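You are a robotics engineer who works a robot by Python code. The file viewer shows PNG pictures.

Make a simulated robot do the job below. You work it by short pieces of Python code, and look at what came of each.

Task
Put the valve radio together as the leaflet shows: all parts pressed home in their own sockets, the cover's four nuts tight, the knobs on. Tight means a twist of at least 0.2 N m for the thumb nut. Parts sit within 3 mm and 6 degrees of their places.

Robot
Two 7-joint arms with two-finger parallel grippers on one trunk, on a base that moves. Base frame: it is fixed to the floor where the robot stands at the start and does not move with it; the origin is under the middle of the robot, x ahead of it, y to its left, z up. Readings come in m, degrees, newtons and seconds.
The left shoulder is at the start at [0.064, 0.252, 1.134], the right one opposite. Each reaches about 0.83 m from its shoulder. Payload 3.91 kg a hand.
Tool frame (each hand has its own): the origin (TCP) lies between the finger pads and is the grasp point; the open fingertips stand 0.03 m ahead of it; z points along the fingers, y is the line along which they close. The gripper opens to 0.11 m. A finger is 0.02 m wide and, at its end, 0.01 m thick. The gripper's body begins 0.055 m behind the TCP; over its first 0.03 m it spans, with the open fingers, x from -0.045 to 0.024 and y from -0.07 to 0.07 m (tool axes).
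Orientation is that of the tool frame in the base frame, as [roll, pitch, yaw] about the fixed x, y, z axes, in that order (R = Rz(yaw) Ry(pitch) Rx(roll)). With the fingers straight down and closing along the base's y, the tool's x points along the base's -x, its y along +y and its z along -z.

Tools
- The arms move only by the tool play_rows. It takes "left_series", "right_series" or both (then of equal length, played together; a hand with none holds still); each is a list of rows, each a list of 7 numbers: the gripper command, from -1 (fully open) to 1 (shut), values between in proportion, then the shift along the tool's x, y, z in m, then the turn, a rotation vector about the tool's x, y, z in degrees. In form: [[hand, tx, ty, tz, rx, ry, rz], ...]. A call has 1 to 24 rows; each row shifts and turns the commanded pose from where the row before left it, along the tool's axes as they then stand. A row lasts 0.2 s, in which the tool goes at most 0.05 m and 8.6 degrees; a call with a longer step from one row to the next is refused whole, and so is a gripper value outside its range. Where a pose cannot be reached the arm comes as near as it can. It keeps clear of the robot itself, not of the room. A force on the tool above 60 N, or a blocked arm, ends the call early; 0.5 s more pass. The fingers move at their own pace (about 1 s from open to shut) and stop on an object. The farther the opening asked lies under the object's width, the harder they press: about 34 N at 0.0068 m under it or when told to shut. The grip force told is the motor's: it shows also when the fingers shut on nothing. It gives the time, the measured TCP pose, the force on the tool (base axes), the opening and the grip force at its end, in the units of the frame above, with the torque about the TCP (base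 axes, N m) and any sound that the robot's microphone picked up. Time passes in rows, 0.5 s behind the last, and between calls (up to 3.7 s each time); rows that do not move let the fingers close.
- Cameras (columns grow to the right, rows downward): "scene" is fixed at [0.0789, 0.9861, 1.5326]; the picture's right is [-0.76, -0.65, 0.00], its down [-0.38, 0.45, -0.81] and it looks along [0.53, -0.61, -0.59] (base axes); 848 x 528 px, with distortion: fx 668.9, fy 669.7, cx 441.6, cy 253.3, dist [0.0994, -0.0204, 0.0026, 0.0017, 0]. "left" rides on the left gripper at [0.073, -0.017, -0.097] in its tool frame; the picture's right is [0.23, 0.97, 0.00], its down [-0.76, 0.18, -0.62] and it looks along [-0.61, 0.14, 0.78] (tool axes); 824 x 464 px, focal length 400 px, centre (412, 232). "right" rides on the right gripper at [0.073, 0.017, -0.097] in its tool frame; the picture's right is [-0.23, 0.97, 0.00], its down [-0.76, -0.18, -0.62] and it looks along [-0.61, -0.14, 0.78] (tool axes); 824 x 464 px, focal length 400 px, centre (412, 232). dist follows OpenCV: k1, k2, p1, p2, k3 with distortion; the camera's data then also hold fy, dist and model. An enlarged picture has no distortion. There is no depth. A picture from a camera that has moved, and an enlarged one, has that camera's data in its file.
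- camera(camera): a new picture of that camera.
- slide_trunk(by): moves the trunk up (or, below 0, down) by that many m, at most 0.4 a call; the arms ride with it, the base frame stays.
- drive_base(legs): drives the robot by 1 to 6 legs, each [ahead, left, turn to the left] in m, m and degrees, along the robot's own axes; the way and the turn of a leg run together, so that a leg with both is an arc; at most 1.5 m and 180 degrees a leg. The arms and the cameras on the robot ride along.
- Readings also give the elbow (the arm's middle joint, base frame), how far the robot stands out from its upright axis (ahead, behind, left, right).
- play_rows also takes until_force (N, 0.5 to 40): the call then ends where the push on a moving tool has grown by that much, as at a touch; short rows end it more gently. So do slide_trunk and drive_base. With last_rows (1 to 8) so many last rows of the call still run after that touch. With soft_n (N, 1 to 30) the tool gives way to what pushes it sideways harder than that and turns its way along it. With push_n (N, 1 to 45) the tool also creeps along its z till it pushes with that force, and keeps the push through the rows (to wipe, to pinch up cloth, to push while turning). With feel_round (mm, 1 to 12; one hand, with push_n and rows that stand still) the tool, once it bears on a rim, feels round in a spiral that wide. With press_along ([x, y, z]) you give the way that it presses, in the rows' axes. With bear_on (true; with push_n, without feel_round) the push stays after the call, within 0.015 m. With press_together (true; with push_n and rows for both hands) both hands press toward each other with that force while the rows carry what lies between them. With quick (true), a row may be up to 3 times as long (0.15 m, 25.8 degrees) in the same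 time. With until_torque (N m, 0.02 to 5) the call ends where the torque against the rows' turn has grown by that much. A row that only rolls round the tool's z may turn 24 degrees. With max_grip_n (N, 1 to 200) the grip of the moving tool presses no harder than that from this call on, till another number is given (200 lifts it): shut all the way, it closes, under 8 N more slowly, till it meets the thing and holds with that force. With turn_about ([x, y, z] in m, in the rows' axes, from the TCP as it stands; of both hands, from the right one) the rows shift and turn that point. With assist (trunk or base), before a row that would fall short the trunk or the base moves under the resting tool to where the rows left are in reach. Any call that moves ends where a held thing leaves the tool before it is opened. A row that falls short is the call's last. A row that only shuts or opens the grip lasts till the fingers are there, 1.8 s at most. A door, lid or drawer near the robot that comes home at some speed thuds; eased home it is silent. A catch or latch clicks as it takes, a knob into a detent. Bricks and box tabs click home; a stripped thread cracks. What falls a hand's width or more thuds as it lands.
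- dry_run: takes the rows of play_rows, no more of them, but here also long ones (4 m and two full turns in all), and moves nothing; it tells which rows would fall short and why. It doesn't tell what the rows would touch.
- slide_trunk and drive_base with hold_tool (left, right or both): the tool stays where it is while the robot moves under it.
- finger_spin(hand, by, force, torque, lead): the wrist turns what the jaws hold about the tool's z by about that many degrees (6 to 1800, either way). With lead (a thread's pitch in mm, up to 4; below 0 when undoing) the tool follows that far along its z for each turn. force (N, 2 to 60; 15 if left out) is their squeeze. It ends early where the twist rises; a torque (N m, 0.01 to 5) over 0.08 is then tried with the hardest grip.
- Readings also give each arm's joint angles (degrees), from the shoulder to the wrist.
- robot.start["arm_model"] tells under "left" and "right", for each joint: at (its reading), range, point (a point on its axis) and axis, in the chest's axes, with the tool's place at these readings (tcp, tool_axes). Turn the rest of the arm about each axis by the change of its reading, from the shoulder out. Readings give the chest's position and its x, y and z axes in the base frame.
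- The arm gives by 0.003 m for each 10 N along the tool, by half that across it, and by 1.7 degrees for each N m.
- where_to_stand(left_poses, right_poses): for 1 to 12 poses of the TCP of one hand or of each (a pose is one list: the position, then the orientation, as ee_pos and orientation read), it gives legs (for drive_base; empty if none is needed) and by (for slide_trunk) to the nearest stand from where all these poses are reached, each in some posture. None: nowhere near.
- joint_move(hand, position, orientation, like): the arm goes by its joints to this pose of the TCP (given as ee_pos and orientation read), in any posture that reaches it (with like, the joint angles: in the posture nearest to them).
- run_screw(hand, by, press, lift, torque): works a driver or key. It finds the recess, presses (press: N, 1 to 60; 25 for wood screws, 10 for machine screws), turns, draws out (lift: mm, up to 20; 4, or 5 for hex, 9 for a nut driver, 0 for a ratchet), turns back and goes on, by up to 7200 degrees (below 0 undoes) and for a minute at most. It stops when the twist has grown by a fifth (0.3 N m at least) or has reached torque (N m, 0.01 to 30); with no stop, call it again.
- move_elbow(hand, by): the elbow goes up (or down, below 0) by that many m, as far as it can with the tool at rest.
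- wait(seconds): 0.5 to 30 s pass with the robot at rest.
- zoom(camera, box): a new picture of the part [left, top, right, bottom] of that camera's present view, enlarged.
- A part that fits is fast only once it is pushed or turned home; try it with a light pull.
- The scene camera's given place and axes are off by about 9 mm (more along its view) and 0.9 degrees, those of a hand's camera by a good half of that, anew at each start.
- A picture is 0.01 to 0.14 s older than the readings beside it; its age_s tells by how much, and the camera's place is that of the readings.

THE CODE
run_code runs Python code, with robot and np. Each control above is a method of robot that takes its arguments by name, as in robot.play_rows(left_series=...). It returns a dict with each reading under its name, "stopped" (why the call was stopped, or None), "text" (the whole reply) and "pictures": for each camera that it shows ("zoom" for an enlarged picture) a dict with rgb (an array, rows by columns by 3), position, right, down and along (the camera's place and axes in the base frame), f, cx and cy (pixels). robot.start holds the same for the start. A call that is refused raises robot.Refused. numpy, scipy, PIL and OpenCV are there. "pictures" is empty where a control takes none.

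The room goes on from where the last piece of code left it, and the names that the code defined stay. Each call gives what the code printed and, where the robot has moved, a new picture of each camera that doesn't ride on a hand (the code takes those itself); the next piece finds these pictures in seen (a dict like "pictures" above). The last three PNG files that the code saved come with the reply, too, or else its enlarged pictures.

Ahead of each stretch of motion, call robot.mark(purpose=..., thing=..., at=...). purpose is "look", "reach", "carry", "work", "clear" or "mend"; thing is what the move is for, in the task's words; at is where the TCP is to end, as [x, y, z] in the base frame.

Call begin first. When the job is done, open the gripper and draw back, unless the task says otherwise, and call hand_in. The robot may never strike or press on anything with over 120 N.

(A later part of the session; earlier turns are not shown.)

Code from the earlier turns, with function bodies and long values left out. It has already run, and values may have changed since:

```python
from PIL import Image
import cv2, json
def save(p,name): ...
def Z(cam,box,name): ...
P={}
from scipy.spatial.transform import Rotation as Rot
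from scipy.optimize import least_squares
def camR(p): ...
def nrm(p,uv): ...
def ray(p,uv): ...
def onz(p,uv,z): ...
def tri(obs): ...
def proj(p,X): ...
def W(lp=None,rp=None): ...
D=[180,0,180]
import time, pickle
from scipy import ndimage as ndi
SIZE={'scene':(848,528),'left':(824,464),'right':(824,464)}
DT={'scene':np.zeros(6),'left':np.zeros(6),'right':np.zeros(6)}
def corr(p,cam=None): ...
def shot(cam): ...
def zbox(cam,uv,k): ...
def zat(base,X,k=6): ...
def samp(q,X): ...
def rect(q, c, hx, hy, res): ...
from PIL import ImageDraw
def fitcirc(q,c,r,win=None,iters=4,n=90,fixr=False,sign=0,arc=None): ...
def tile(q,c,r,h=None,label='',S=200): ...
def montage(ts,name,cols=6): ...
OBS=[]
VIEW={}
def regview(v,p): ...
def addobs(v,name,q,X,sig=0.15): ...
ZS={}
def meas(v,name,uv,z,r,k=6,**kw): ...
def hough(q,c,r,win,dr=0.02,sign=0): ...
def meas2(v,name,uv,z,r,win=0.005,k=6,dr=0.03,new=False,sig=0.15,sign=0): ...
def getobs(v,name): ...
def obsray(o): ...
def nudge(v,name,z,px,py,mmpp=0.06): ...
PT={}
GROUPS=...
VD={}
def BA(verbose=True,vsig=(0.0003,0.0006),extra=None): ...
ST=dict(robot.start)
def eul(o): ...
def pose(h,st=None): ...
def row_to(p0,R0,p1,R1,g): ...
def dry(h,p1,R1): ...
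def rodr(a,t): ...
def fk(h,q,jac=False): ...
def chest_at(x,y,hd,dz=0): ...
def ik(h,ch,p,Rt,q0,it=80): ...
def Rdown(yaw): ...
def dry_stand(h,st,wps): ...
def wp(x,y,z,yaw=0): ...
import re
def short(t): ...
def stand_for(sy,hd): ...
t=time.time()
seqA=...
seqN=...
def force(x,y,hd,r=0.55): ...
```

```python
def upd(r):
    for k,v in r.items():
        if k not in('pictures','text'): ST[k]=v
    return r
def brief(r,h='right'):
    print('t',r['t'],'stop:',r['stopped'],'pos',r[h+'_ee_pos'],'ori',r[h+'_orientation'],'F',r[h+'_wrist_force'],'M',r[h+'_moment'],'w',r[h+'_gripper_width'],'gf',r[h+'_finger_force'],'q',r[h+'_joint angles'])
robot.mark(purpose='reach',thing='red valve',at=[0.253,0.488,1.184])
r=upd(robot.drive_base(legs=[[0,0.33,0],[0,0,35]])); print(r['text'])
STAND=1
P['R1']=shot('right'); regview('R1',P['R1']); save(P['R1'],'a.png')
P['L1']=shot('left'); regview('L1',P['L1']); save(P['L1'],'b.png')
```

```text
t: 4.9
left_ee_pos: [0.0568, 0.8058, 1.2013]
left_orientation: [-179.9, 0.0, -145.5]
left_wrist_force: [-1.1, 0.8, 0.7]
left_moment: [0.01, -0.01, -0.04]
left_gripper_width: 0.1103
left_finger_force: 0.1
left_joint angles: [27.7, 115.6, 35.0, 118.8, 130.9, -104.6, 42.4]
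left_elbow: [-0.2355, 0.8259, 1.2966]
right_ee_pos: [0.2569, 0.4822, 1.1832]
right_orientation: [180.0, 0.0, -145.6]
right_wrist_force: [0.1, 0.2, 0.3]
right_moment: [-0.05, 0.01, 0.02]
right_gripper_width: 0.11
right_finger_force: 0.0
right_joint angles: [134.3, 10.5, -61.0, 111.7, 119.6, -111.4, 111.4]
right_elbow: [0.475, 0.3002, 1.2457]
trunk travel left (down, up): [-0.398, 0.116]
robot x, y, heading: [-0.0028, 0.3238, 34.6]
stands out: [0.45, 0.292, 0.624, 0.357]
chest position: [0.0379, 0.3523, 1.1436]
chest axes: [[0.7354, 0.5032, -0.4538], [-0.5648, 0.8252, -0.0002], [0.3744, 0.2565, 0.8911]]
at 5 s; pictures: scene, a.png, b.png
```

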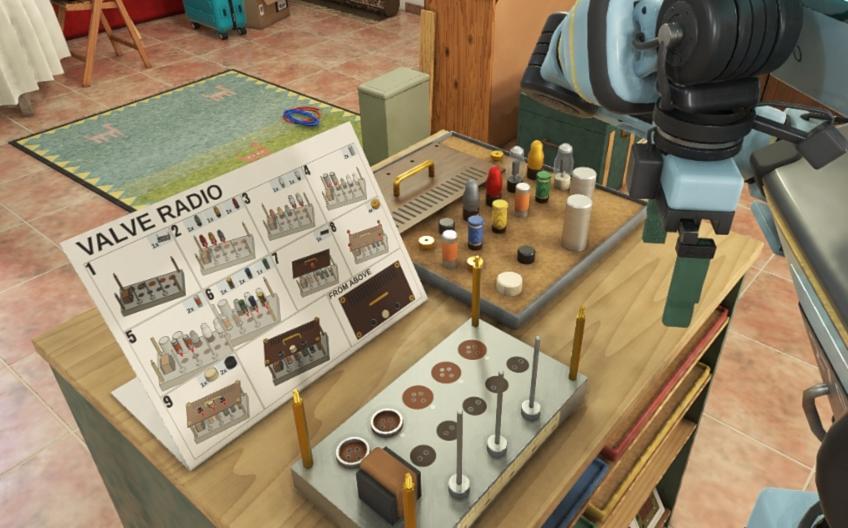

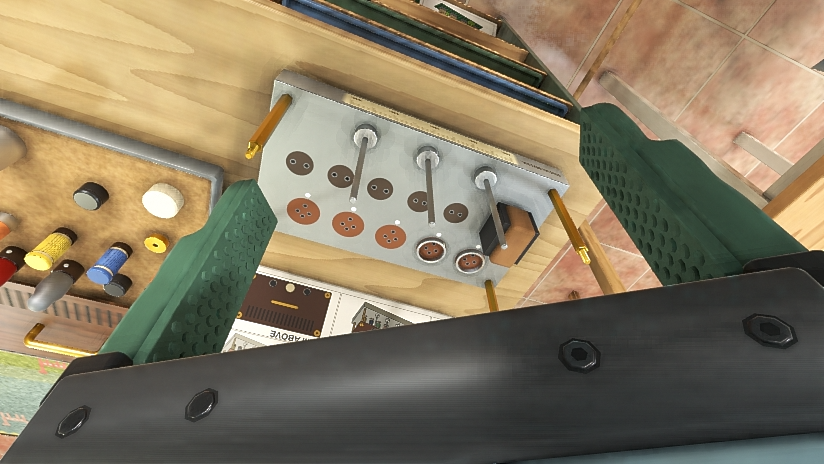

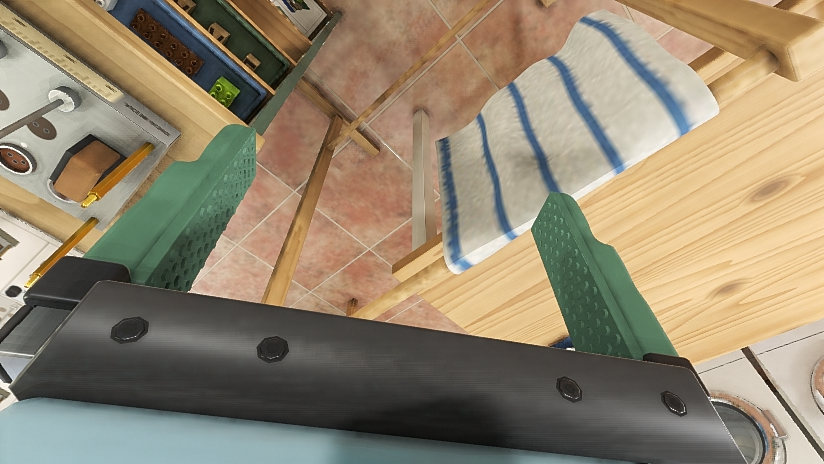

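```python
RAD={**{f'V{i}':0.0200 for i in (3,4,5)},**{f'C{i}':0.01525 for i in range(1,6)},'KC':0.0178,'N1':0.0132,'N2':0.0132,'N3':0.0132,'N4':0.0132,'blue':0.0121,'yellow':0.0121,'green':0.0121,'or1':0.0104,'or2':0.0104,'can1':0.0189,'can2':0.0189,'KB1':0.0128,'KB2':0.0128,
     'sh1':0.0017,'sh2':0.0017,'sh3':0.0017,'pFR':0.002,'pFL':0.002,'pBR':0.002,'pBL':0.002}
def auto(v,names,win=0.005,dr=0.05,X=None):
    ts=[]; p=corr(P[v])
    for n in names:
        X0=PT[n] if X is None else X[n]; uv=proj(p,X0)[0]; w,h=SIZE[p['cam']]
        if not(5<uv[0]<w-5 and 5<uv[1]<h-5): print('outside',n); continue
        npx=RAD[n]/np.linalg.norm(X0-p['position'])*p['f']; k=float(np.clip(h/(2*npx*1.8+2*win/RAD[n]*npx),1,6))
        ts.append(meas2(v,n,uv,X0[2],RAD[n],win=win,k=k,dr=dr if RAD[n]>0.004 else 0.1))
    return ts
def drop(v,*names): OBS[:]=[o for o in OBS if not(o['view']==v and o['name'] in names)]
ts=auto('R1',['V5','V4','V3','C5','C4','C3','C2','C1','KC','N1','blue'],win=0.012)
ts+=auto('L1',['C1'],win=0.012)
ts+=[meas2('R1','KB1',(86,199),0.877,0.0128,dr=0.1),meas2('S0','KB1',(526,251),0.877,0.0128,dr=0.1)]
ts+=[meas2('R1','yellow',(38,260),0.914,0.0121),meas2('S0','yellow',(500,204),0.914,0.0121)]
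ts+=[meas2('R0','N4',(433,276),0.871,0.0132,dr=0.06)]
montage(ts,'a.png')
```

```text
at 5 s; pictures: a.png
```

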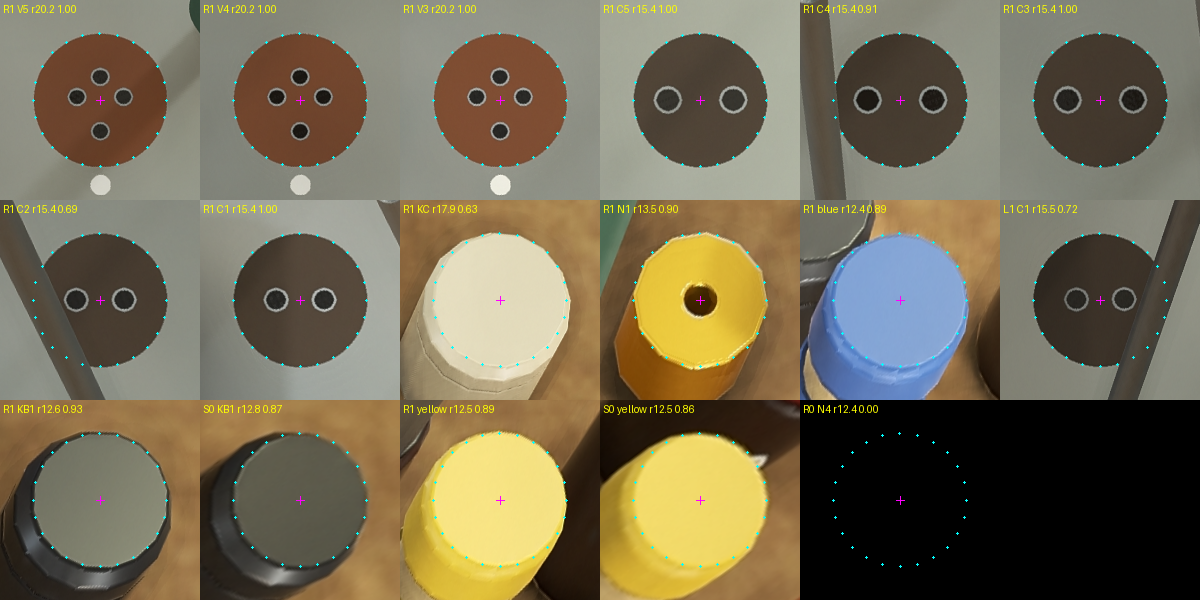

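```python
drop('R0','N4'); ZS.pop(('R0','N4'))
BA(1)
ts=auto('R1',['sh1','sh2','sh3','pFR','pFL'],win=0.0015)+auto('L1',['sh1','pFL'],win=0.002)
ts+=[meas2('S0','pBL',(297,391),PT['pFL'][2],0.002,0.003,dr=0.1)]
montage(ts,'a.png')
```

```text
cost 10.822237888714692 n 90
scene [-2.96 -4.63 20.31] [0.646 0.    0.405] sd [3.66 2.95 4.56] [0.086 0.177 0.149]
left [ 3.14 -2.59 -6.25] [-0.283  0.107 -0.12 ] sd [2.69 2.28 3.62] [0.125 0.14  0.165]
right [0.17 1.59 5.29] [ 0.104 -0.044  0.084] sd [2.48 2.29 3.69] [0.159 0.143 0.151]
stand 0 [-1.56  0.2 ] 0.057
outside sh1
at 5 s; pictures: a.png
```

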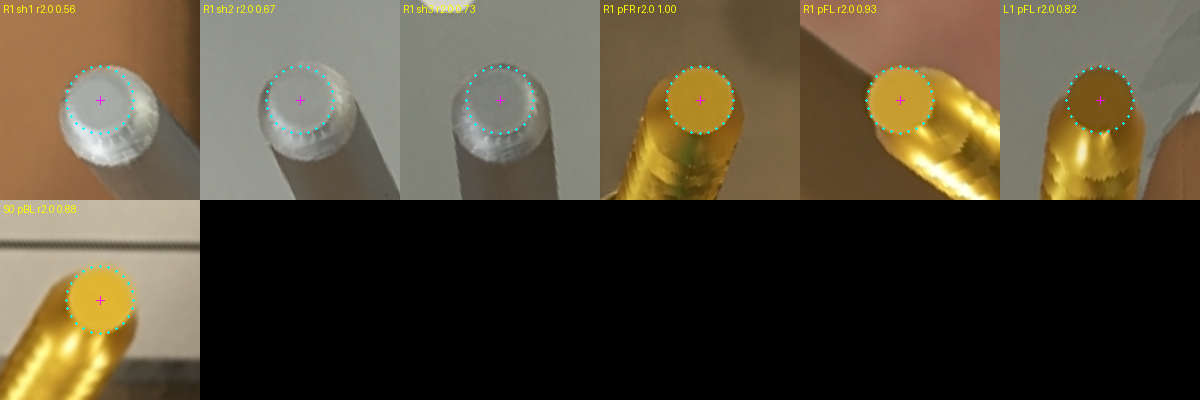

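```python
BA(1)
FZ1=zbox('right',(250,205),5); FZ2=zbox('right',(595,135),5)
def tool_of(p,cam):
    # nominal camera in tool frame
    s=-1 if cam=='left' else 1
    return s
p0,R0=pose('right'); print(R0.inv().apply(P['R1']['position']-p0), R0.inv().as_matrix()@camR(P['R1']))
for zp,s,nm in((FZ1,-1,'a.png'),(FZ2,1,'b.png')):
    im=Image.fromarray(zp['rgb']); d=ImageDraw.Draw(im); q=corr(zp)
    pts=[[0.01,s*0.055,0.0],[0.01,s*0.055,0.03],[-0.01,s*0.055,0.03],[-0.01,s*0.055,0.0]]
    uv=proj(q,p0+R0.apply(pts)); d.line([tuple(u) for u in uv],fill=(255,0,0)); im.save(nm)
```

```text
cost 12.787942782358488 n 103
scene [-2.18 -4.74 20.8 ] [ 0.635 -0.056  0.386] sd [3.47 2.84 4.33] [0.072 0.168 0.145]
left [ 3.05 -2.29 -5.74] [-0.286  0.072 -0.072] sd [2.66 2.19 3.55] [0.115 0.126 0.156]
right [0.3  1.61 5.8 ] [ 0.099 -0.048  0.046] sd [2.47 2.19 3.63] [0.11  0.132 0.146]
stand 0 [-1.13 -0.26] 0.165
[ 0.0739  0.0169 -0.0963] [[-0.2285 -0.7608 -0.6074]
 [ 0.9735 -0.1791 -0.1419]
 [-0.0008 -0.6238  0.7816]]
at 5 s; pictures: a.png, b.png
```

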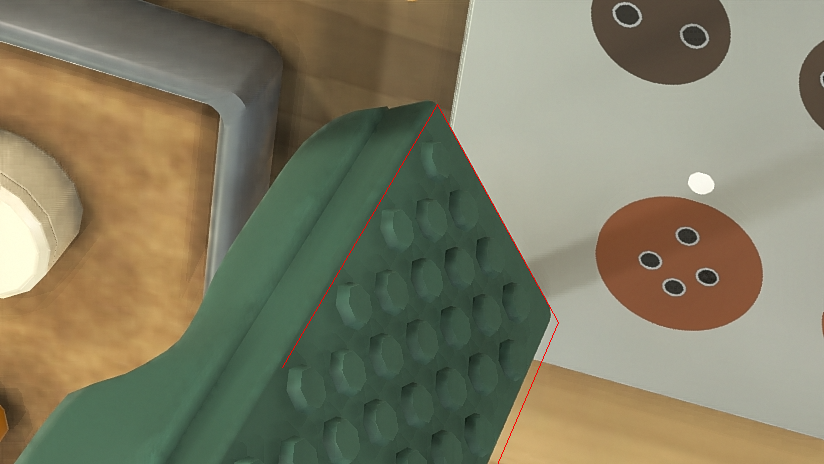

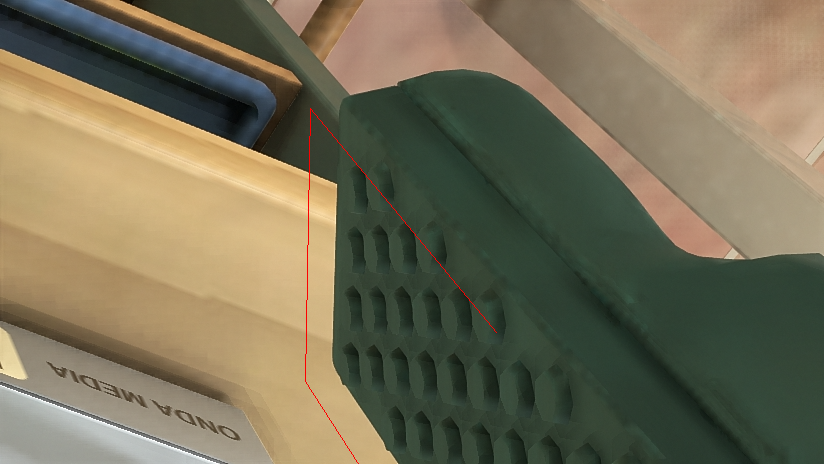

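```python
for h,v0,v1 in (('left','L0','L1'),('right','R0','R1')):
    for st,v in ((robot.start,v0),(ST,v1)):
        p0,R0=pose(h,st); print(h,v,P[v]['position'],p0,R0.inv().apply(P[v]['position']-p0),np.degrees(Rot.from_matrix(R0.inv().as_matrix()@camR(P[v])).as_rotvec()))
for st in (robot.start,ST):
    for h in ('left','right'):
        t,Rm,ps=fk(h,st[h+'_joint angles']); C=np.array(st['chest axes']).T; print(h,C@t+st['chest position']-st[h+'_ee_pos'])
r=robot.camera(camera='right'); print(r.keys()); print(r['text']); print(r['pictures']['right']['position'])
```

```text
left L0 [0.2464 0.3473 1.2993] [0.3187 0.3639 1.2013] [ 0.0724 -0.0163 -0.098 ] [-32.4518 -25.9179  73.9451]
left L1 [0.007  0.7498 1.2983] [0.0568 0.8058 1.2013] [ 0.0728 -0.0181 -0.097 ] [-32.6232 -25.9372  73.6949]
right R0 [ 0.2263 -0.0004  1.2784] [ 0.2984 -0.0161  1.1839] [ 0.0721  0.016  -0.0945] [-27.4575 -34.6818  98.8432]
right R1 [0.1864 0.4544 1.2795] [0.2569 0.4822 1.1832] [ 0.0739  0.0169 -0.0963] [-27.4586 -34.5679  98.8264]
left [-0.0007  0.0002  0.0005]
right [-0.     -0.0001  0.0002]
left [-0.0004  0.0005 -0.0003]
right [-0.0017 -0.0005  0.0003]
dict_keys(['stopped', 'text', 'taken', 'pictures'])
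taken
[0.1864 0.4544 1.2795]
at 5 s; pictures: none, as the robot has not moved
```

```python
p0,R0=pose('right')
zp=zbox('scene',(720,230),2.4); q=corr(zp); im=Image.fromarray(zp['rgb']); d=ImageDraw.Draw(im)
for z in (-0.055,-0.085):
    uv=proj(q,p0+R0.apply([[-0.045,-0.07,z],[-0.045,0.07,z],[0.024,0.07,z],[0.024,-0.07,z],[-0.045,-0.07,z]])); d.line([tuple(u) for u in uv],fill=(255,0,0))
for y in (-0.055,0.055):
    uv=proj(q,p0+R0.apply([[-0.01,y,0],[-0.01,y,0.03],[0.01,y,0.03],[0.01,y,0]])); d.line([tuple(u) for u in uv],fill=(255,255,0))
u=proj(q,p0+R0.apply([[0.073,0.017,-0.097]]))[0]; d.ellipse([u[0]-3,u[1]-3,u[0]+3,u[1]+3],fill=(255,0,0))
im.save('a.png')
def side(q,c,hw,z0,z1,res=0.0002,grid=0.01):
    # view on the vertical plane through c that faces the camera
    n=np.array(c[:2])-q['position'][:2]; n/=np.linalg.norm(n); e=np.array([n[1],-n[0],0])
    a=np.arange(-hw,hw,res); zz=np.arange(z1,z0,-res)
    G=np.r_[c[:2],0]+a[None,:,None]*e+zz[:,None,None]*np.array([0,0,1.])
    im=Image.fromarray(samp(q,G).clip(0,255).astype(np.uint8)); d=ImageDraw.Draw(im)
    if grid:
        for z in np.arange(np.ceil(z0/grid)*grid,z1,grid): d.line([0,(z1-z)/res,12,(z1-z)/res],fill=(0,255,255)); d.text((14,(z1-z)/res-5),f'{z:.2f}',fill=(0,255,255))
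        for x in np.arange(-np.floor(hw/grid)*grid,hw,grid): d.line([(x+hw)/res,len(zz)-10,(x+hw)/res,len(zz)],fill=(0,255,255))
    return im
Sc=corr(P['S0']); ts=[]
for n,uv in [('grey',(471,214)),('red',(494,199)),('gblack',(514,185)),('gold',(534,171)),('gcream',(562,184))]:
    c=onz(Sc,uv,0.86); zp=zat(P['S0'],c+[0,0,0.04],5); ZS[('S0',n+'side')]=zp; ts.append(side(corr(zp),c,0.028,0.84,0.97)); print(n,c)
montage(ts,'b.png')
print({n:PT[n] for n in PT})
```

```text
grey [0.74   0.1379 0.86  ]
red [0.7397 0.0673 0.86  ]
gblack [ 0.7417 -0.0011  0.86  ]
gold [ 0.7437 -0.0741  0.86  ]
gcream [ 0.671  -0.0647  0.86  ]
{'C1': array([0.4377, 0.6092, 0.8802]), 'C2': array([0.4379, 0.5623, 0.8801]), 'C3': array([0.438 , 0.5123, 0.8802]), 'C4': array([0.4382, 0.4653, 0.8802]), 'C5': array([0.4384, 0.4184, 0.8802]), 'KC': array([0.5564, 0.2722, 0.8801]), 'N1': array([0.6318, 0.2639, 0.8736]), 'V3': array([0.5017, 0.5474, 0.8801]), 'V4': array([0.502 , 0.4915, 0.8801]), 'V5': array([0.5022, 0.4356, 0.8801]), 'blue': array([0.6696, 0.2157, 0.9154]), 'can1': array([0.5439, 0.1005, 0.9478]), 'can2': array([0.5871, 0.0119, 0.9478]), 'or1': array([0.6696, 0.2839, 0.9215]), 'pBR': array([0.5304, 0.3928, 1.001 ]), 'pFL': array([0.3695, 0.7018, 1.001 ]), 'pFR': array([0.3706, 0.3922, 1.001 ]), 'sh1': array([0.3779, 0.6169, 1.0061]), 'sh2': array([0.378 , 0.5472, 1.0061]), 'sh3': array([0.3783, 0.4771, 1.0061]), 'KB1': array([0.5814, 0.1901, 0.8795]), 'yellow': array([0.669 , 0.1474, 0.9154]), 'pBL': array([0.5291, 0.7025, 1.001 ])}
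at 5 s; pictures: a.png, b.png
```

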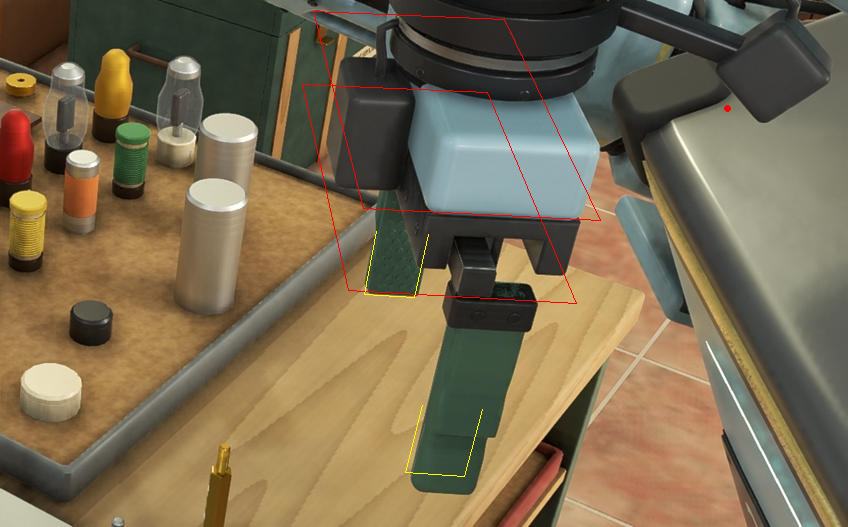

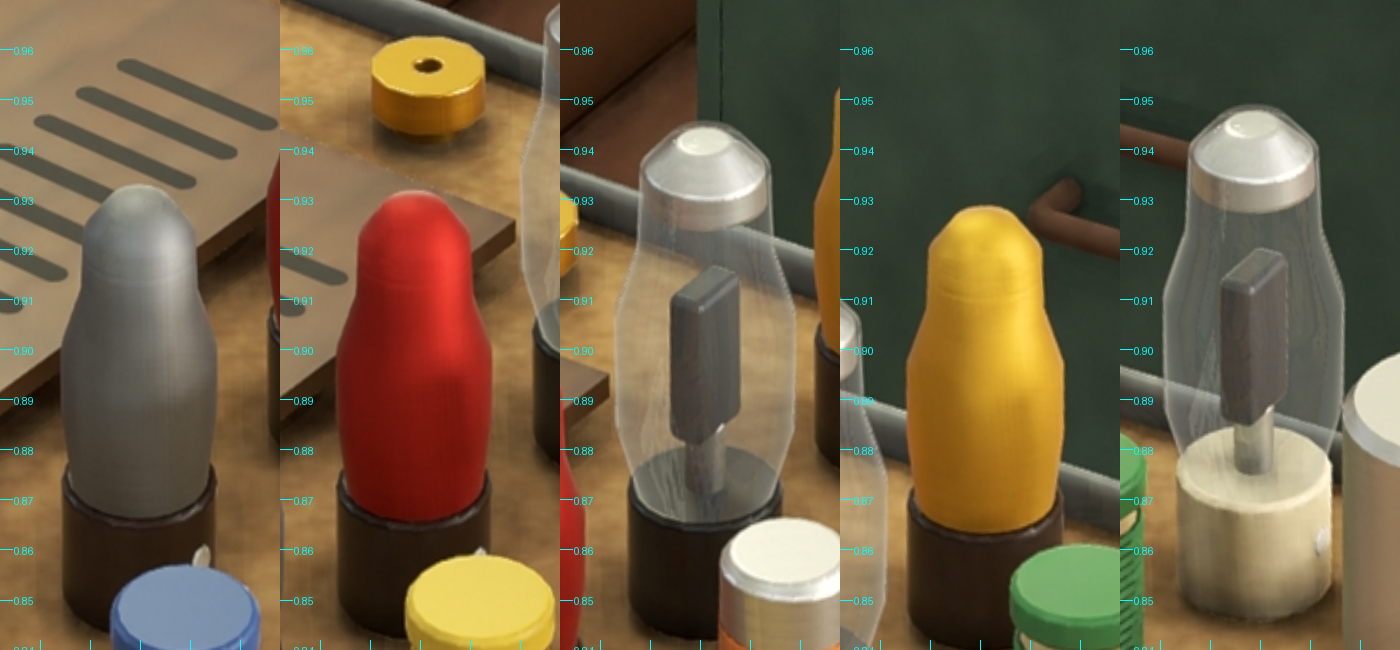

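```python
# nominal camera mounts in the tool frame
MT={}
for h,vs in (('left',((robot.start,'L0'),(ST,'L1'))),('right',((robot.start,'R0'),(ST,'R1')))):
    Rs=Rot.from_matrix([pose(h,st)[1].inv().as_matrix()@camR(P[v]) for st,v in vs]).mean().as_matrix()
    MT[h]=(np.array([0.073,0.017 if h=='right' else -0.017,-0.097]),Rs); print(h,Rs.T)
def intool(p):
    q=dict(p); q['position']=MT[p['cam']][0]; q['right'],q['down'],q['along']=MT[p['cam']][1].T; return corr(q)
FOBS=[(nrm(FZ1,(436,100))[0],1,-1),(nrm(FZ1,(552,317))[0],-1,-1),(nrm(FZ2,(340,96))[0],1,1),(nrm(FZ2,(332,368))[0],-1,1)]
def fres(d,wx,g,zt):
    pos=MT['right'][0]+MT['right'][1]@d[:3]; Rm=MT['right'][1]@Rot.from_rotvec(d[3:]).as_matrix(); r=[]
    for n,sx,sy in FOBS:
        c=(np.array([sx*wx,sy*g,zt])-pos)@Rm; r+=list((c[:2]/c[2]-n)*c[2]/0.0003)
    return np.array(r)
s=least_squares(lambda x:np.r_[fres(np.r_[x[:3],DT['right'][3:]],*x[3:]),(x[4]-0.055)/0.001,(x[5]-0.03)/0.0005],[0,0,0,.01,.055,.03],x_scale=1e-3); print(s.x*1e3,s.fun.round(1), 'cam in tool',MT['right'][0]+MT['right'][1]@s.x[:3])
old=DT['right'].copy(); DT['right'][:3]=s.x[:3]
zp=zbox('right',(690,210),2); q=intool(zp); res=0.0001
ys=np.arange(0.045,0.095,res); zs=np.arange(-0.05,0.035,res)
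G=np.stack([0.0095+np.clip(0.03-zs,0,1)[:,None]*0.05+0*ys[None,:],ys[None,:]+0*zs[:,None],zs[:,None]+0*ys[None,:]],-1)
im=Image.fromarray(samp(q,G).clip(0,255).astype(np.uint8)); d=ImageDraw.Draw(im)
for y in np.arange(0.055,0.09,0.005): d.line([(y-.045)/res,0,(y-.045)/res,len(zs)],fill=(255,255,0)); d.text(((y-.045)/res+2,2),f'{(y-.055)*1e3:.0f}',fill=(255,0,0))
for z in np.arange(-0.04,0.031,0.01): d.text((2,(z+.05)/res-5),f'{z:.2f}',fill=(255,0,0))
im.save('a.png'); DT['right']=old
```

```text
left [[ 0.2256  0.9742  0.0009]
 [-0.7608  0.1768 -0.6245]
 [-0.6085  0.1403  0.781 ]]
right [[-0.2289  0.9734 -0.0004]
 [-0.7604 -0.1791 -0.6243]
 [-0.6078 -0.1426  0.7812]]
[-0.597   0.6037  8.6491  9.6706 54.9897 30.    ] [-0.5  0.2  0.5 -0.2 -0.1  0.1  0.1 -0.1 -0.  -0. ] cam in tool [ 0.0674  0.0151 -0.0906]
at 5 s; pictures: a.png
```

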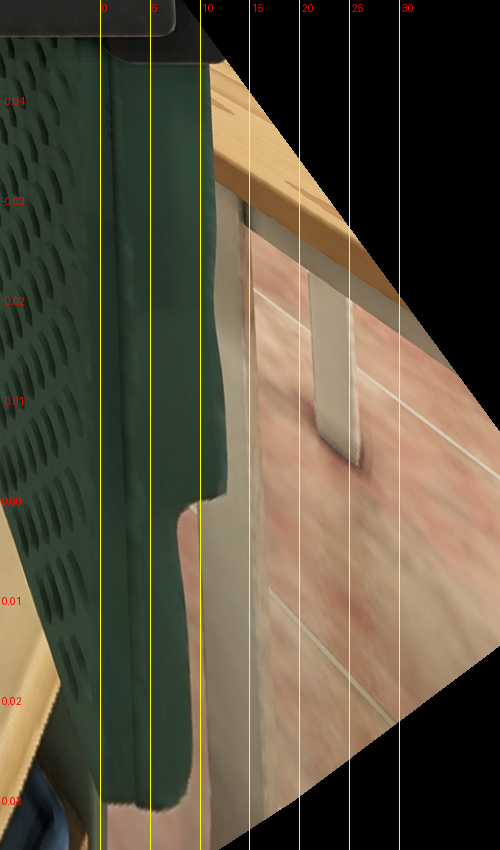

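```python
FING=s.x[:3].copy()
def extra(X,d): return (d['right'][:3]-FING)/np.array([0.0007,0.0007,0.0015])
from scipy.spatial.transform import Slerp
CMD={h:pose(h) for h in ('left','right')}; GRIP={'left':-1.0,'right':-1.0}
def gval(w): return float(np.clip(1-w/0.055,-1,1))
def plan(h,wps,g=None,blend=0.05,vmax=0.045,wmax=8.0,acc=0.018,gspan=(0,1),vend=0.006,start=None):
    p0,R0=start or CMD[h]; pts=[np.array(p0)]+[np.array(w[0],float) for w in wps]; Rs=[R0]+[w[1] for w in wps]
    # 6-vectors: position and accumulated rotation parameter
    K=len(pts); sl=Slerp(np.arange(K),Rot.concatenate(Rs)); nodes=[np.r_[p,i] for i,p in enumerate(pts)]
    bl=[w[2] if len(w)>2 else blend for w in wps]
    dense=[nodes[0]]
    def line(a,b): dense.extend(a+(b-a)*t for t in np.linspace(0,1,40)[1:])
    for i in range(1,K-1):
        a,b,c=nodes[i-1],nodes[i],nodes[i+1]; la=max(np.linalg.norm((b-a)[:3]),1e-9); lc=max(np.linalg.norm((c-b)[:3]),1e-9)
        s_=b+(a-b)*min(bl[i-1]/la,1.0 if i==1 else 0.5); e_=b+(c-b)*min(bl[i-1]/lc,1.0 if i==K-2 else 0.5)
        line(dense[-1],s_); dense.extend((1-t)**2*s_+2*t*(1-t)*b+t*t*e_ for t in np.linspace(0,1,30)[1:])
    line(dense[-1],nodes[-1]); dense=np.array(dense); RR=sl(np.clip(dense[:,3],0,K-1))
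    ds=np.maximum(np.linalg.norm(np.diff(dense[:,:3],axis=0),axis=1),np.degrees((RR[:-1].inv()*RR[1:]).magnitude())*vmax/wmax)+1e-9
    S_=np.r_[0,np.cumsum(ds)]; Lp=S_[-1]
    for N in range(1,200):
        k=np.arange(N); prof=np.minimum(np.minimum(acc*(k+0.7),vend+acc*0.7*(N-1-k)),vmax)
        if prof.sum()>=Lp: break
    ss=np.cumsum(prof)*Lp/prof.sum(); g0=GRIP[h]; g=g0 if g is None else g; rows=[]; pp,Rp=np.array(p0),R0; poses=[]
    for i,s_ in enumerate(ss):
        v=np.array([np.interp(s_,S_,dense[:,j]) for j in range(4)]); R1=sl([np.clip(v[3],0,K-1)])[0]
        f=np.clip(((i+1)/N-gspan[0])/max(gspan[1]-gspan[0],1e-6),0,1)
        rows.append(row_to(pp,Rp,v[:3],R1,g0+(g-g0)*f)); pp,Rp=v[:3],R1; poses.append((pp,Rp))
    return rows,poses
def check(h,rows):
    t=robot.dry_run(**{h+'_series':rows[:24]})['text']; return t
LOG=[]
def play(h,rows,poses=None,show=True,**kw):
    r=upd(robot.play_rows(**{h+'_series':rows},**kw)); GRIP[h]=rows[-1][0]
    p,Rr=CMD[h]
    for w in rows: p=p+Rr.apply(w[1:4]); Rr=Rr*Rot.from_rotvec(w[4:7],degrees=True)
    pm,Rm=pose(h); e=pm-p; ea=np.degrees((Rm*Rr.inv()).as_rotvec())
    special=r['stopped'] or any(k in kw for k in('push_n','soft_n','feel_round')) or np.linalg.norm(e)>0.006
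    CMD[h]=(pm,Rm) if special else (p,Rr); LOG.append((h,p,Rr,pm,Rm,r['t']))
    if show: brief(r,h); print('   meas-cmd',(e*1e3).round(1),ea.round(2))
    extra_txt=[l for l in r['text'].split('\n') if not re.match(r'(t|left_|right_|trunk travel|robot x|stands out|chest )[\w ,()]*:',l)]
    if extra_txt: print('   TXT',extra_txt)
    return r
def go(h,wps,g=None,show=True,pk={},**kw):
    rows,poses=plan(h,wps,g,**kw); t=check(h,rows)
    if 'every row is in reach' not in t: raise RuntimeError(t)
    for i in range(0,len(rows),24):
        r=play(h,rows[i:i+24],show=show,**pk)
        if r['stopped']: break
    return r
def view(v,h='right'):
    p=shot(h); P[v]=p; regview(v,p)
    if h!='scene':
        pm,Rm=pose(h); VIEW[v]['ee']=(pm,Rm); VIEW[v]['cmd']=CMD[h]
    return p
BA(1,vsig=(0.0007,0.0015),extra=extra)
robot.mark(purpose='reach',thing='red valve',at=[0.62,0.07,1.07])
r=go('right',[wp(.42,.30,1.14,15),wp(.62,.07,1.07,0)])
save(view('R2'),'a.png')
```

```text
cost 12.422838628655978 n 106
scene [-3.27 -2.96 22.04] [ 0.647 -0.053  0.366] sd [2.69 1.73 4.18] [0.078 0.172 0.15 ]
left [ 2.46 -3.1  -3.39] [-0.246  0.081 -0.08 ] sd [2.38 1.45 1.83] [0.137 0.136 0.161]
right [-0.54  0.68  8.22] [ 0.096 -0.043  0.052] sd [0.67 0.67 1.41] [0.129 0.145 0.152]
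stand 0 [-0.89 -0.59] 0.149
t 8.6 stop: None pos [0.6176, 0.0685, 1.071] ori [180.0, 0.1, 180.0] F [0.2, 0.3, 0.2] M [0.01, -0.01, 0.03] w 0.11 gf 0.1 q [124.4, 92.1, -75.1, 102.2, 94.7, -111.8, 45.4]
   meas-cmd [-2.4 -1.5  1. ] [-0.  -0.1 -0. ]
   TXT ["right joints allow a turn about the tool's z of: [120.0, -210.0]"]
at 9 s; pictures: scene, a.png
```

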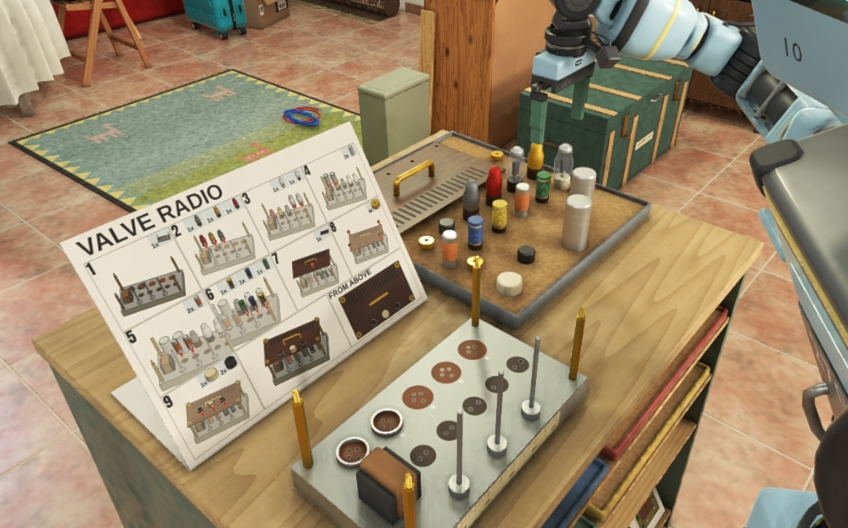

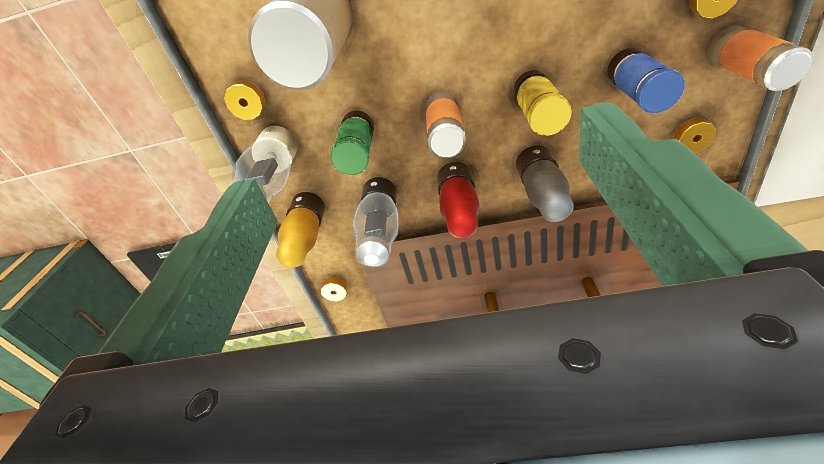

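```python
RAD.update({'V3':.0202,'V4':.0202,'V5':.0202,'blue':.0123,'yellow':.0123,'green':.0123,'N1':.0134,'N2':.0134,'N3':.0134,'N4':.0134,'or1':.0106,'or2':.0106,'can1':.019,'can2':.019})
ts=auto('R2',['blue','yellow','or1','can2'],win=0.004)
zc,zo,zn=PT['blue'][2],PT['or1'][2],PT['N1'][2]
ts+=[meas2('R2','green',(350,157),zc,.0123,k=5),meas2('S0','green',(543,176),zc,.0123),meas2('R2','or2',(447,141),zo,.0106,k=5),meas2('S0','or2',(523,187),zo,.0106)]
ts+=[meas2('R2','N2',(697,138),zn,.0134),meas2('S0','N2',(427,240),zn,.0134),meas2('R2','N3',(334,292),zn,.0134),meas2('S0','N3',(497,154),zn,.0134),meas2('R2','N4',(243,102),zn,.0134),meas2('S0','KB2',(447,222),PT['KB1'][2],.0127)]
ts+=[meas2('R2','gbtop',(373,258),0.951,.0052,dr=0.15),meas2('S0','gbtop',(517,149),0.951,.0052,dr=0.15,win=0.004),meas2('S0','gctop',(566,146),0.951,.0052,dr=0.15,win=0.004)]
montage(ts,'a.png')
save(zbox('right',(500,195),3),'b.png'); save(zbox('right',(320,200),2.6),'c.png')
```

```text
at 9 s; pictures: a.png, b.png, c.png
```

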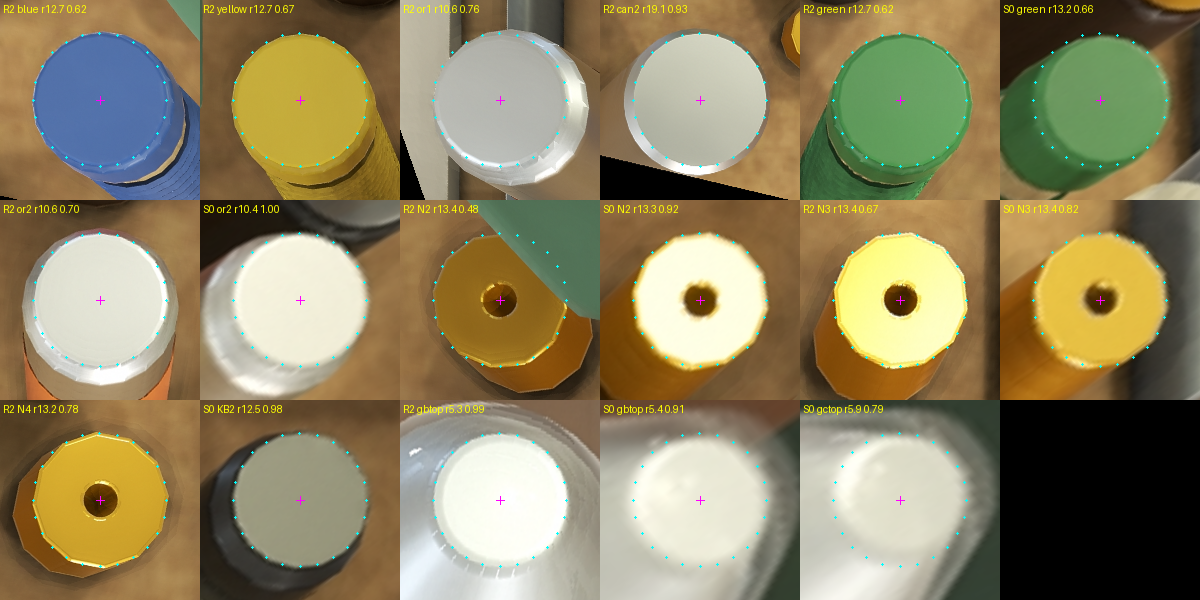

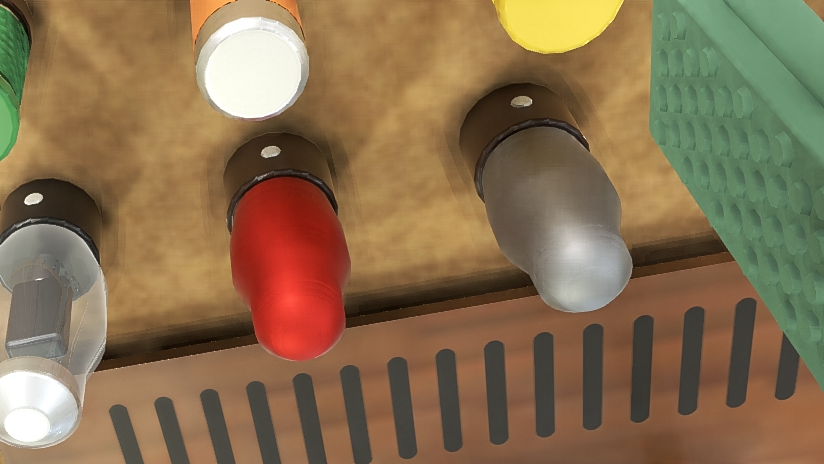

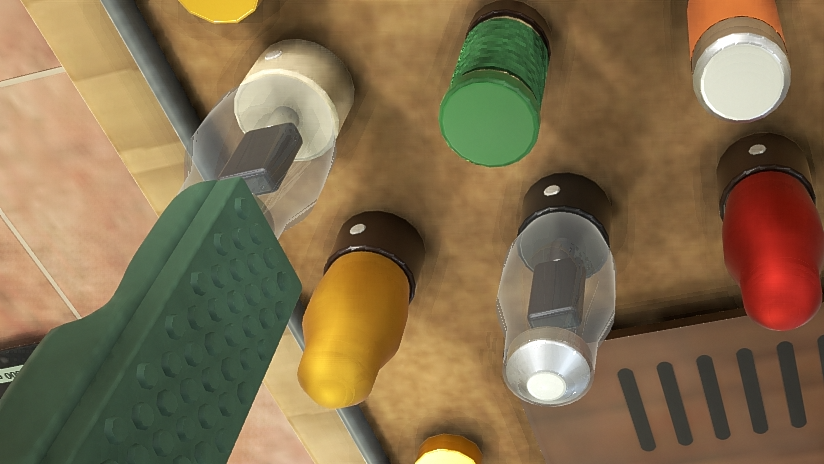

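```python
drop('S0','green','gctop','gbtop'); drop('R2','gbtop')
for o in OBS:
    if o['name'] in('blue','yellow','green','or1','or2','KC'): o['sig']=0.3/(669 if o['view'][0]=='S' else 400)
GROUPS['kb']=['KB1','KB2']
BA(2,vsig=(0.0007,0.0015),extra=extra)
def vcorr(p,v=None):
    q=corr(p)
    if v in VD:
        e=VD[v]; Rm=Rot.from_rotvec(e[3:]).as_matrix()@camR(q); q['position']=q['position']+e[:3]; q['right'],q['down'],q['along']=Rm.T
    return q
def frame(x):  # x: centre(3), tilt rotvec(2)
    return np.array(x[:3]),Rot.from_rotvec([x[3],x[4],0]).as_matrix()
def silh(q,x,prof,sub=6):
    c,A=frame(x); prof=np.array(prof); H,Wd=q['rgb'].shape[:2]
    t=np.concatenate([np.arange(len(prof)-1)[:,None]+np.linspace(0,1,sub,endpoint=False)[None,:]]).ravel(); t=np.r_[t,len(prof)-1]
    hh=np.interp(t,np.arange(len(prof)),prof[:,0]); rr=np.interp(t,np.arange(len(prof)),prof[:,1])
    th=np.linspace(0,2*np.pi,120,endpoint=False)
    B=np.stack([rr[:,None]*np.cos(th),rr[:,None]*np.sin(th),hh[:,None]+0*th],-1); uv=proj(q,c+B.reshape(-1,3)@A.T).reshape(len(t),-1,2)
    pad=600; m=np.zeros((H+2*pad,Wd+2*pad),np.uint8)
    for i in range(0,len(t)-1,sub): cv2.fillConvexPoly(m,cv2.convexHull(np.round((np.r_[uv[i],uv[i+sub]]+pad)*16).astype(np.int32)),255,shift=4)
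    sd=cv2.distanceTransform(m,cv2.DIST_L2,5)-cv2.distanceTransform(255-m,cv2.DIST_L2,5); sd=cv2.GaussianBlur(sd,(0,0),1.5)
    U=uv.reshape(-1,2); co=[U[:,1]+pad,U[:,0]+pad]; dv=ndi.map_coordinates(sd,co,order=1,cval=99)
    gy=ndi.map_coordinates(sd,[co[0]+1,co[1]],order=1)-ndi.map_coordinates(sd,[co[0]-1,co[1]],order=1); gx=ndi.map_coordinates(sd,[co[0],co[1]+1],order=1)-ndi.map_coordinates(sd,[co[0],co[1]-1],order=1)
    ok=np.where((dv<1.3)&(U[:,0]>4)&(U[:,0]<Wd-5)&(U[:,1]>4)&(U[:,1]<H-5))[0]; ok=ok[np.argsort(dv[ok])]
    keep=[];seen_=set()
    for i in ok:
        k=(int(U[i,0]//5),int(U[i,1]//5))
        if k not in seen_: seen_.add(k); keep.append(i)
    keep=np.array(keep,int); N=-np.c_[gx,gy][keep]; N/=np.linalg.norm(N,axis=1)[:,None]+1e-9
    return t[keep//120],th[keep%120],U[keep],N
def body(t,th,prof):
    prof=np.array(prof); hh=np.interp(t,np.arange(len(prof)),prof[:,0]); rr=np.interp(t,np.arange(len(prof)),prof[:,1]); return np.c_[rr*np.cos(th),rr*np.sin(th),hh]
def edges(q,U,N,w):
    s=np.arange(-w-4,w+4.01,0.5); Pn=U[:,None,:]+s[None,:,None]*N[:,None,:]; im=np.log(q['rgb'].astype(np.float32)+25); T=np.c_[-N[:,1],N[:,0]]
    I=sum(np.stack([ndi.map_coordinates(im[...,c],[Pn[...,1]+o*T[:,1:2],Pn[...,0]+o*T[:,0:1]],order=1,mode='nearest') for c in range(3)],-1) for o in(-1.5,0,1.5))/3
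    g=np.linalg.norm(ndi.gaussian_filter1d(np.exp(I/2),2.0,axis=1,order=1),axis=2); g[:,np.abs(s)>w]=0
    j=(g*np.exp(-0.5*(s/(0.9*w))**2)).argmax(1); return U+s[j][:,None]*N,g[np.arange(len(U)),j]
def fitrev(qs,x0,prof,sig,wins=(0.003,0.0015,0.0008,0.0005),hr=None,psig=None,occ=None):
    x0=np.array(x0,float); x=x0.copy(); prof0=np.array(prof,float); prof=prof0.copy(); sig=np.array(sig)
    for w in wins:
        data=[]
        for k,q in enumerate(qs):
            t,th,U,N=silh(q,x,prof); px=np.linalg.norm(x[:3]-q['position'])/q['f']; E,g=edges(q,U,N,max(w/px,2.5)); ok=g>0.04
            hh=body(t,th,prof)[:,2]
            if hr and hr[k] is not None: ok&=(hh>=hr[k][0]-1e-6)&(hh<=hr[k][1]+1e-6)
            if occ and occ[k] is not None: ok&=~occ[k](U)
            data.append((q,t[ok],th[ok],E[ok],N[ok],px))
        def f(v):
            c,A=frame(v); pr=prof0+v[5:].reshape(-1,2) if psig is not None else prof; r=[]
            for q,t,th,E,N,px in data: r.append(((proj(q,c+body(t,th,pr)@A.T)-E)*N).sum(1)*px/max(0.00015,w/4))
            return np.concatenate(r+[3*(v[:5]-x0)/sig]+([3*v[5:]/np.array(psig).ravel()] if psig is not None else []))
        v0=np.r_[x,(prof-prof0).ravel()] if psig is not None else x
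        nres=sum(len(d[1]) for d in data)
        def rho(z):
            o=np.array([np.log1p(z),1/(1+z),-1/(1+z)**2]); o[0,nres:]=z[nres:]; o[1,nres:]=1; o[2,nres:]=0; return o
        sol=least_squares(f,v0,loss=rho,x_scale=1e-3); x=sol.x[:5]
        if psig is not None: prof=prof0+sol.x[5:].reshape(-1,2)
    return x,prof,data,np.mean(np.abs(sol.fun[:nres])<1.5)
def showfit(q,x,prof,pts=None,S=(400,450),E=None):
    t,th,U,N=silh(q,x,prof); im=Image.fromarray(q['rgb']); lo=U.min(0)-25; hi=U.max(0)+25; k=min(S[0]/(hi-lo)[0],S[1]/(hi-lo)[1]); c=(lo+hi)/2; lo=c-np.array(S)/2/k
    im=im.transform(S,Image.AFFINE,(1/k,0,lo[0]+.5,0,1/k,lo[1]+.5),Image.BICUBIC); d=ImageDraw.Draw(im)
    for u in (U-lo)*k: d.ellipse([u[0]-.7,u[1]-.7,u[0]+.7,u[1]+.7],fill=(0,255,255))
    if pts is not None:
        for u in (proj(q,pts)-lo)*k: d.line([u[0]-3,u[1],u[0]+3,u[1]],fill=(255,0,255)); d.line([u[0],u[1]-3,u[0],u[1]+3],fill=(255,0,255))
    return im
PV=np.array([(0,15.25),(20,15.25),(21,14.2),(33,15.5),(48,15.5),(61,11.5),(72,11.3),(77,7),(79,3)])*1e-3
psig=np.full(PV.shape,0.002); psig[0,0]=1e-6
ts=[]; FIT={}
for n,uv in (('grey',(537,160)),('red',(455,178)),('gold',(307,207))):
    c=onz(vcorr(P['R2'],'R2'),uv,0.864); zp=zat(P['R2'],c+[0,0,0.04],4); ZS[('R2',n+'side')]=zp
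    qs=[vcorr(zp,'R2'),corr(ZS[('S0',n+'side')])]
    x,pr,data,ok=fitrev(qs,np.r_[c,0,0],PV,[.01,.01,.01,1e-4,1e-4],wins=(0.006,0.004,0.002))
    x,pr,data,ok=fitrev(qs,x,PV,[.01,.01,.01,1e-4,1e-4],psig=psig); FIT[n]=(x,pr); print(n,x,ok,(pr*1e3).round(1).tolist())
    ts+=[showfit(q,x,pr) for q in qs]
montage(ts,'a.png',3)
```

```text
cost 12.933203521704407 n 129
scene [-2.72 -3.38 23.16] [ 0.667 -0.034  0.408] sd [1.96 1.44 2.18] [0.06  0.1   0.105]
left [ 1.65 -3.13 -3.8 ] [-0.268  0.061 -0.064] sd [1.42 1.36 1.76] [0.118 0.114 0.132]
right [-0.5   0.65  8.13] [ 0.084 -0.043  0.065] sd [0.66 0.66 1.39] [0.108 0.108 0.102]
C1 [0.4388 0.6084 0.8782] [1.5 1.2 1.7]
C2 [0.4389 0.5615 0.8782] [1.5 1.1 1.7]
C3 [0.4391 0.5115 0.8782] [1.4 1.1 1.7]
C4 [0.4392 0.4646 0.8782] [1.4 1.  1.7]
C5 [0.4394 0.4177 0.8782] [1.3 1.  1.7]
KB1 [0.5821 0.1895 0.8778] [1.5 1.2 1.7]
KB2 [0.7388 0.2098 0.8778] [1.9 1.5 1.8]
KC [0.5572 0.2715 0.8783] [1.5 1.1 1.8]
N1 [0.6326 0.2632 0.8718] [1.5 1.1 1.7]
N2 [0.7343 0.2691 0.8718] [1.7 1.3 1.7]
N3 [ 0.8338 -0.0677  0.8718] [2.  1.8 1.7]
N4 [ 0.6268 -0.0617  0.8718] [1.5 1.4 1.7]
V3 [0.5028 0.5466 0.8782] [1.5 1.2 1.7]
V4 [0.503  0.4907 0.8782] [1.5 1.1 1.7]
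V5 [0.5032 0.4348 0.8782] [1.4 1.1 1.7]
blue [0.6699 0.2152 0.9139] [1.5 1.1 1.6]
can1 [0.5445 0.1002 0.9462] [1.3 1.1 1.6]
can2 [0.5876 0.0116 0.9462] [1.4 1.2 1.6]
green [0.6687 0.0121 0.914 ] [1.5 1.3 1.6]
or1 [0.6706 0.2831 0.9197] [1.6 1.2 1.6]
or2 [0.6691 0.0794 0.9197] [1.5 1.2 1.6]
pBL [0.5302 0.7016 0.999 ] [1.8 1.4 1.5]
pBR [0.5313 0.3921 0.999 ] [1.4 1.  1.5]
pFL [0.3706 0.701  0.999 ] [1.5 1.3 1.5]
pFR [0.3716 0.3916 0.999 ] [1.2 0.9 1.5]
sh1 [0.379  0.6162 1.004 ] [1.4 1.2 1.5]
sh2 [0.379  0.5465 1.004 ] [1.3 1.1 1.5]
sh3 [0.3793 0.4764 1.004 ] [1.3 1.  1.5]
yellow [0.6697 0.1472 0.914 ] [1.5 1.2 1.6]
L0 [-0.21 -0.08 -0.12] [ 0.001 -0.032  0.014]
R0 [0.19 0.09 0.27] [ 0.035 -0.029 -0.021]
R1 [-0.04 -0.13  0.16] [-0.043 -0.011 -0.003]
L1 [-0.05  0.13  0.08] [-0.003  0.011 -0.006]
R2 [-0.    0.04 -0.4 ] [0.009 0.022 0.017]
stand 0 [-1.    0.48] 0.148
grey [ 0.7335  0.1469  0.8584  0.     -0.    ] 0.9093959731543624 [[0.0, 15.0], [20.7, 15.3], [21.1, 13.4], [33.8, 15.3], [47.3, 15.5], [59.6, 11.5], [70.4, 11.1], [76.6, 5.9], [78.6, 2.8]]
red [ 0.7332  0.0789  0.8582  0.     -0.    ] 0.875886524822695 [[0.0, 15.0], [20.6, 15.3], [21.1, 13.2], [33.6, 15.3], [47.0, 15.5], [59.7, 11.4], [69.1, 11.2], [74.9, 7.1], [77.7, 2.3]]
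gold [ 0.7321 -0.0569  0.8583 -0.     -0.    ] 0.9096989966555183 [[0.0, 15.1], [20.8, 15.3], [21.0, 13.3], [33.7, 15.3], [47.4, 15.5], [59.5, 11.5], [70.3, 11.1], [76.3, 6.1], [78.5, 2.7]]
at 9 s; pictures: a.png
```

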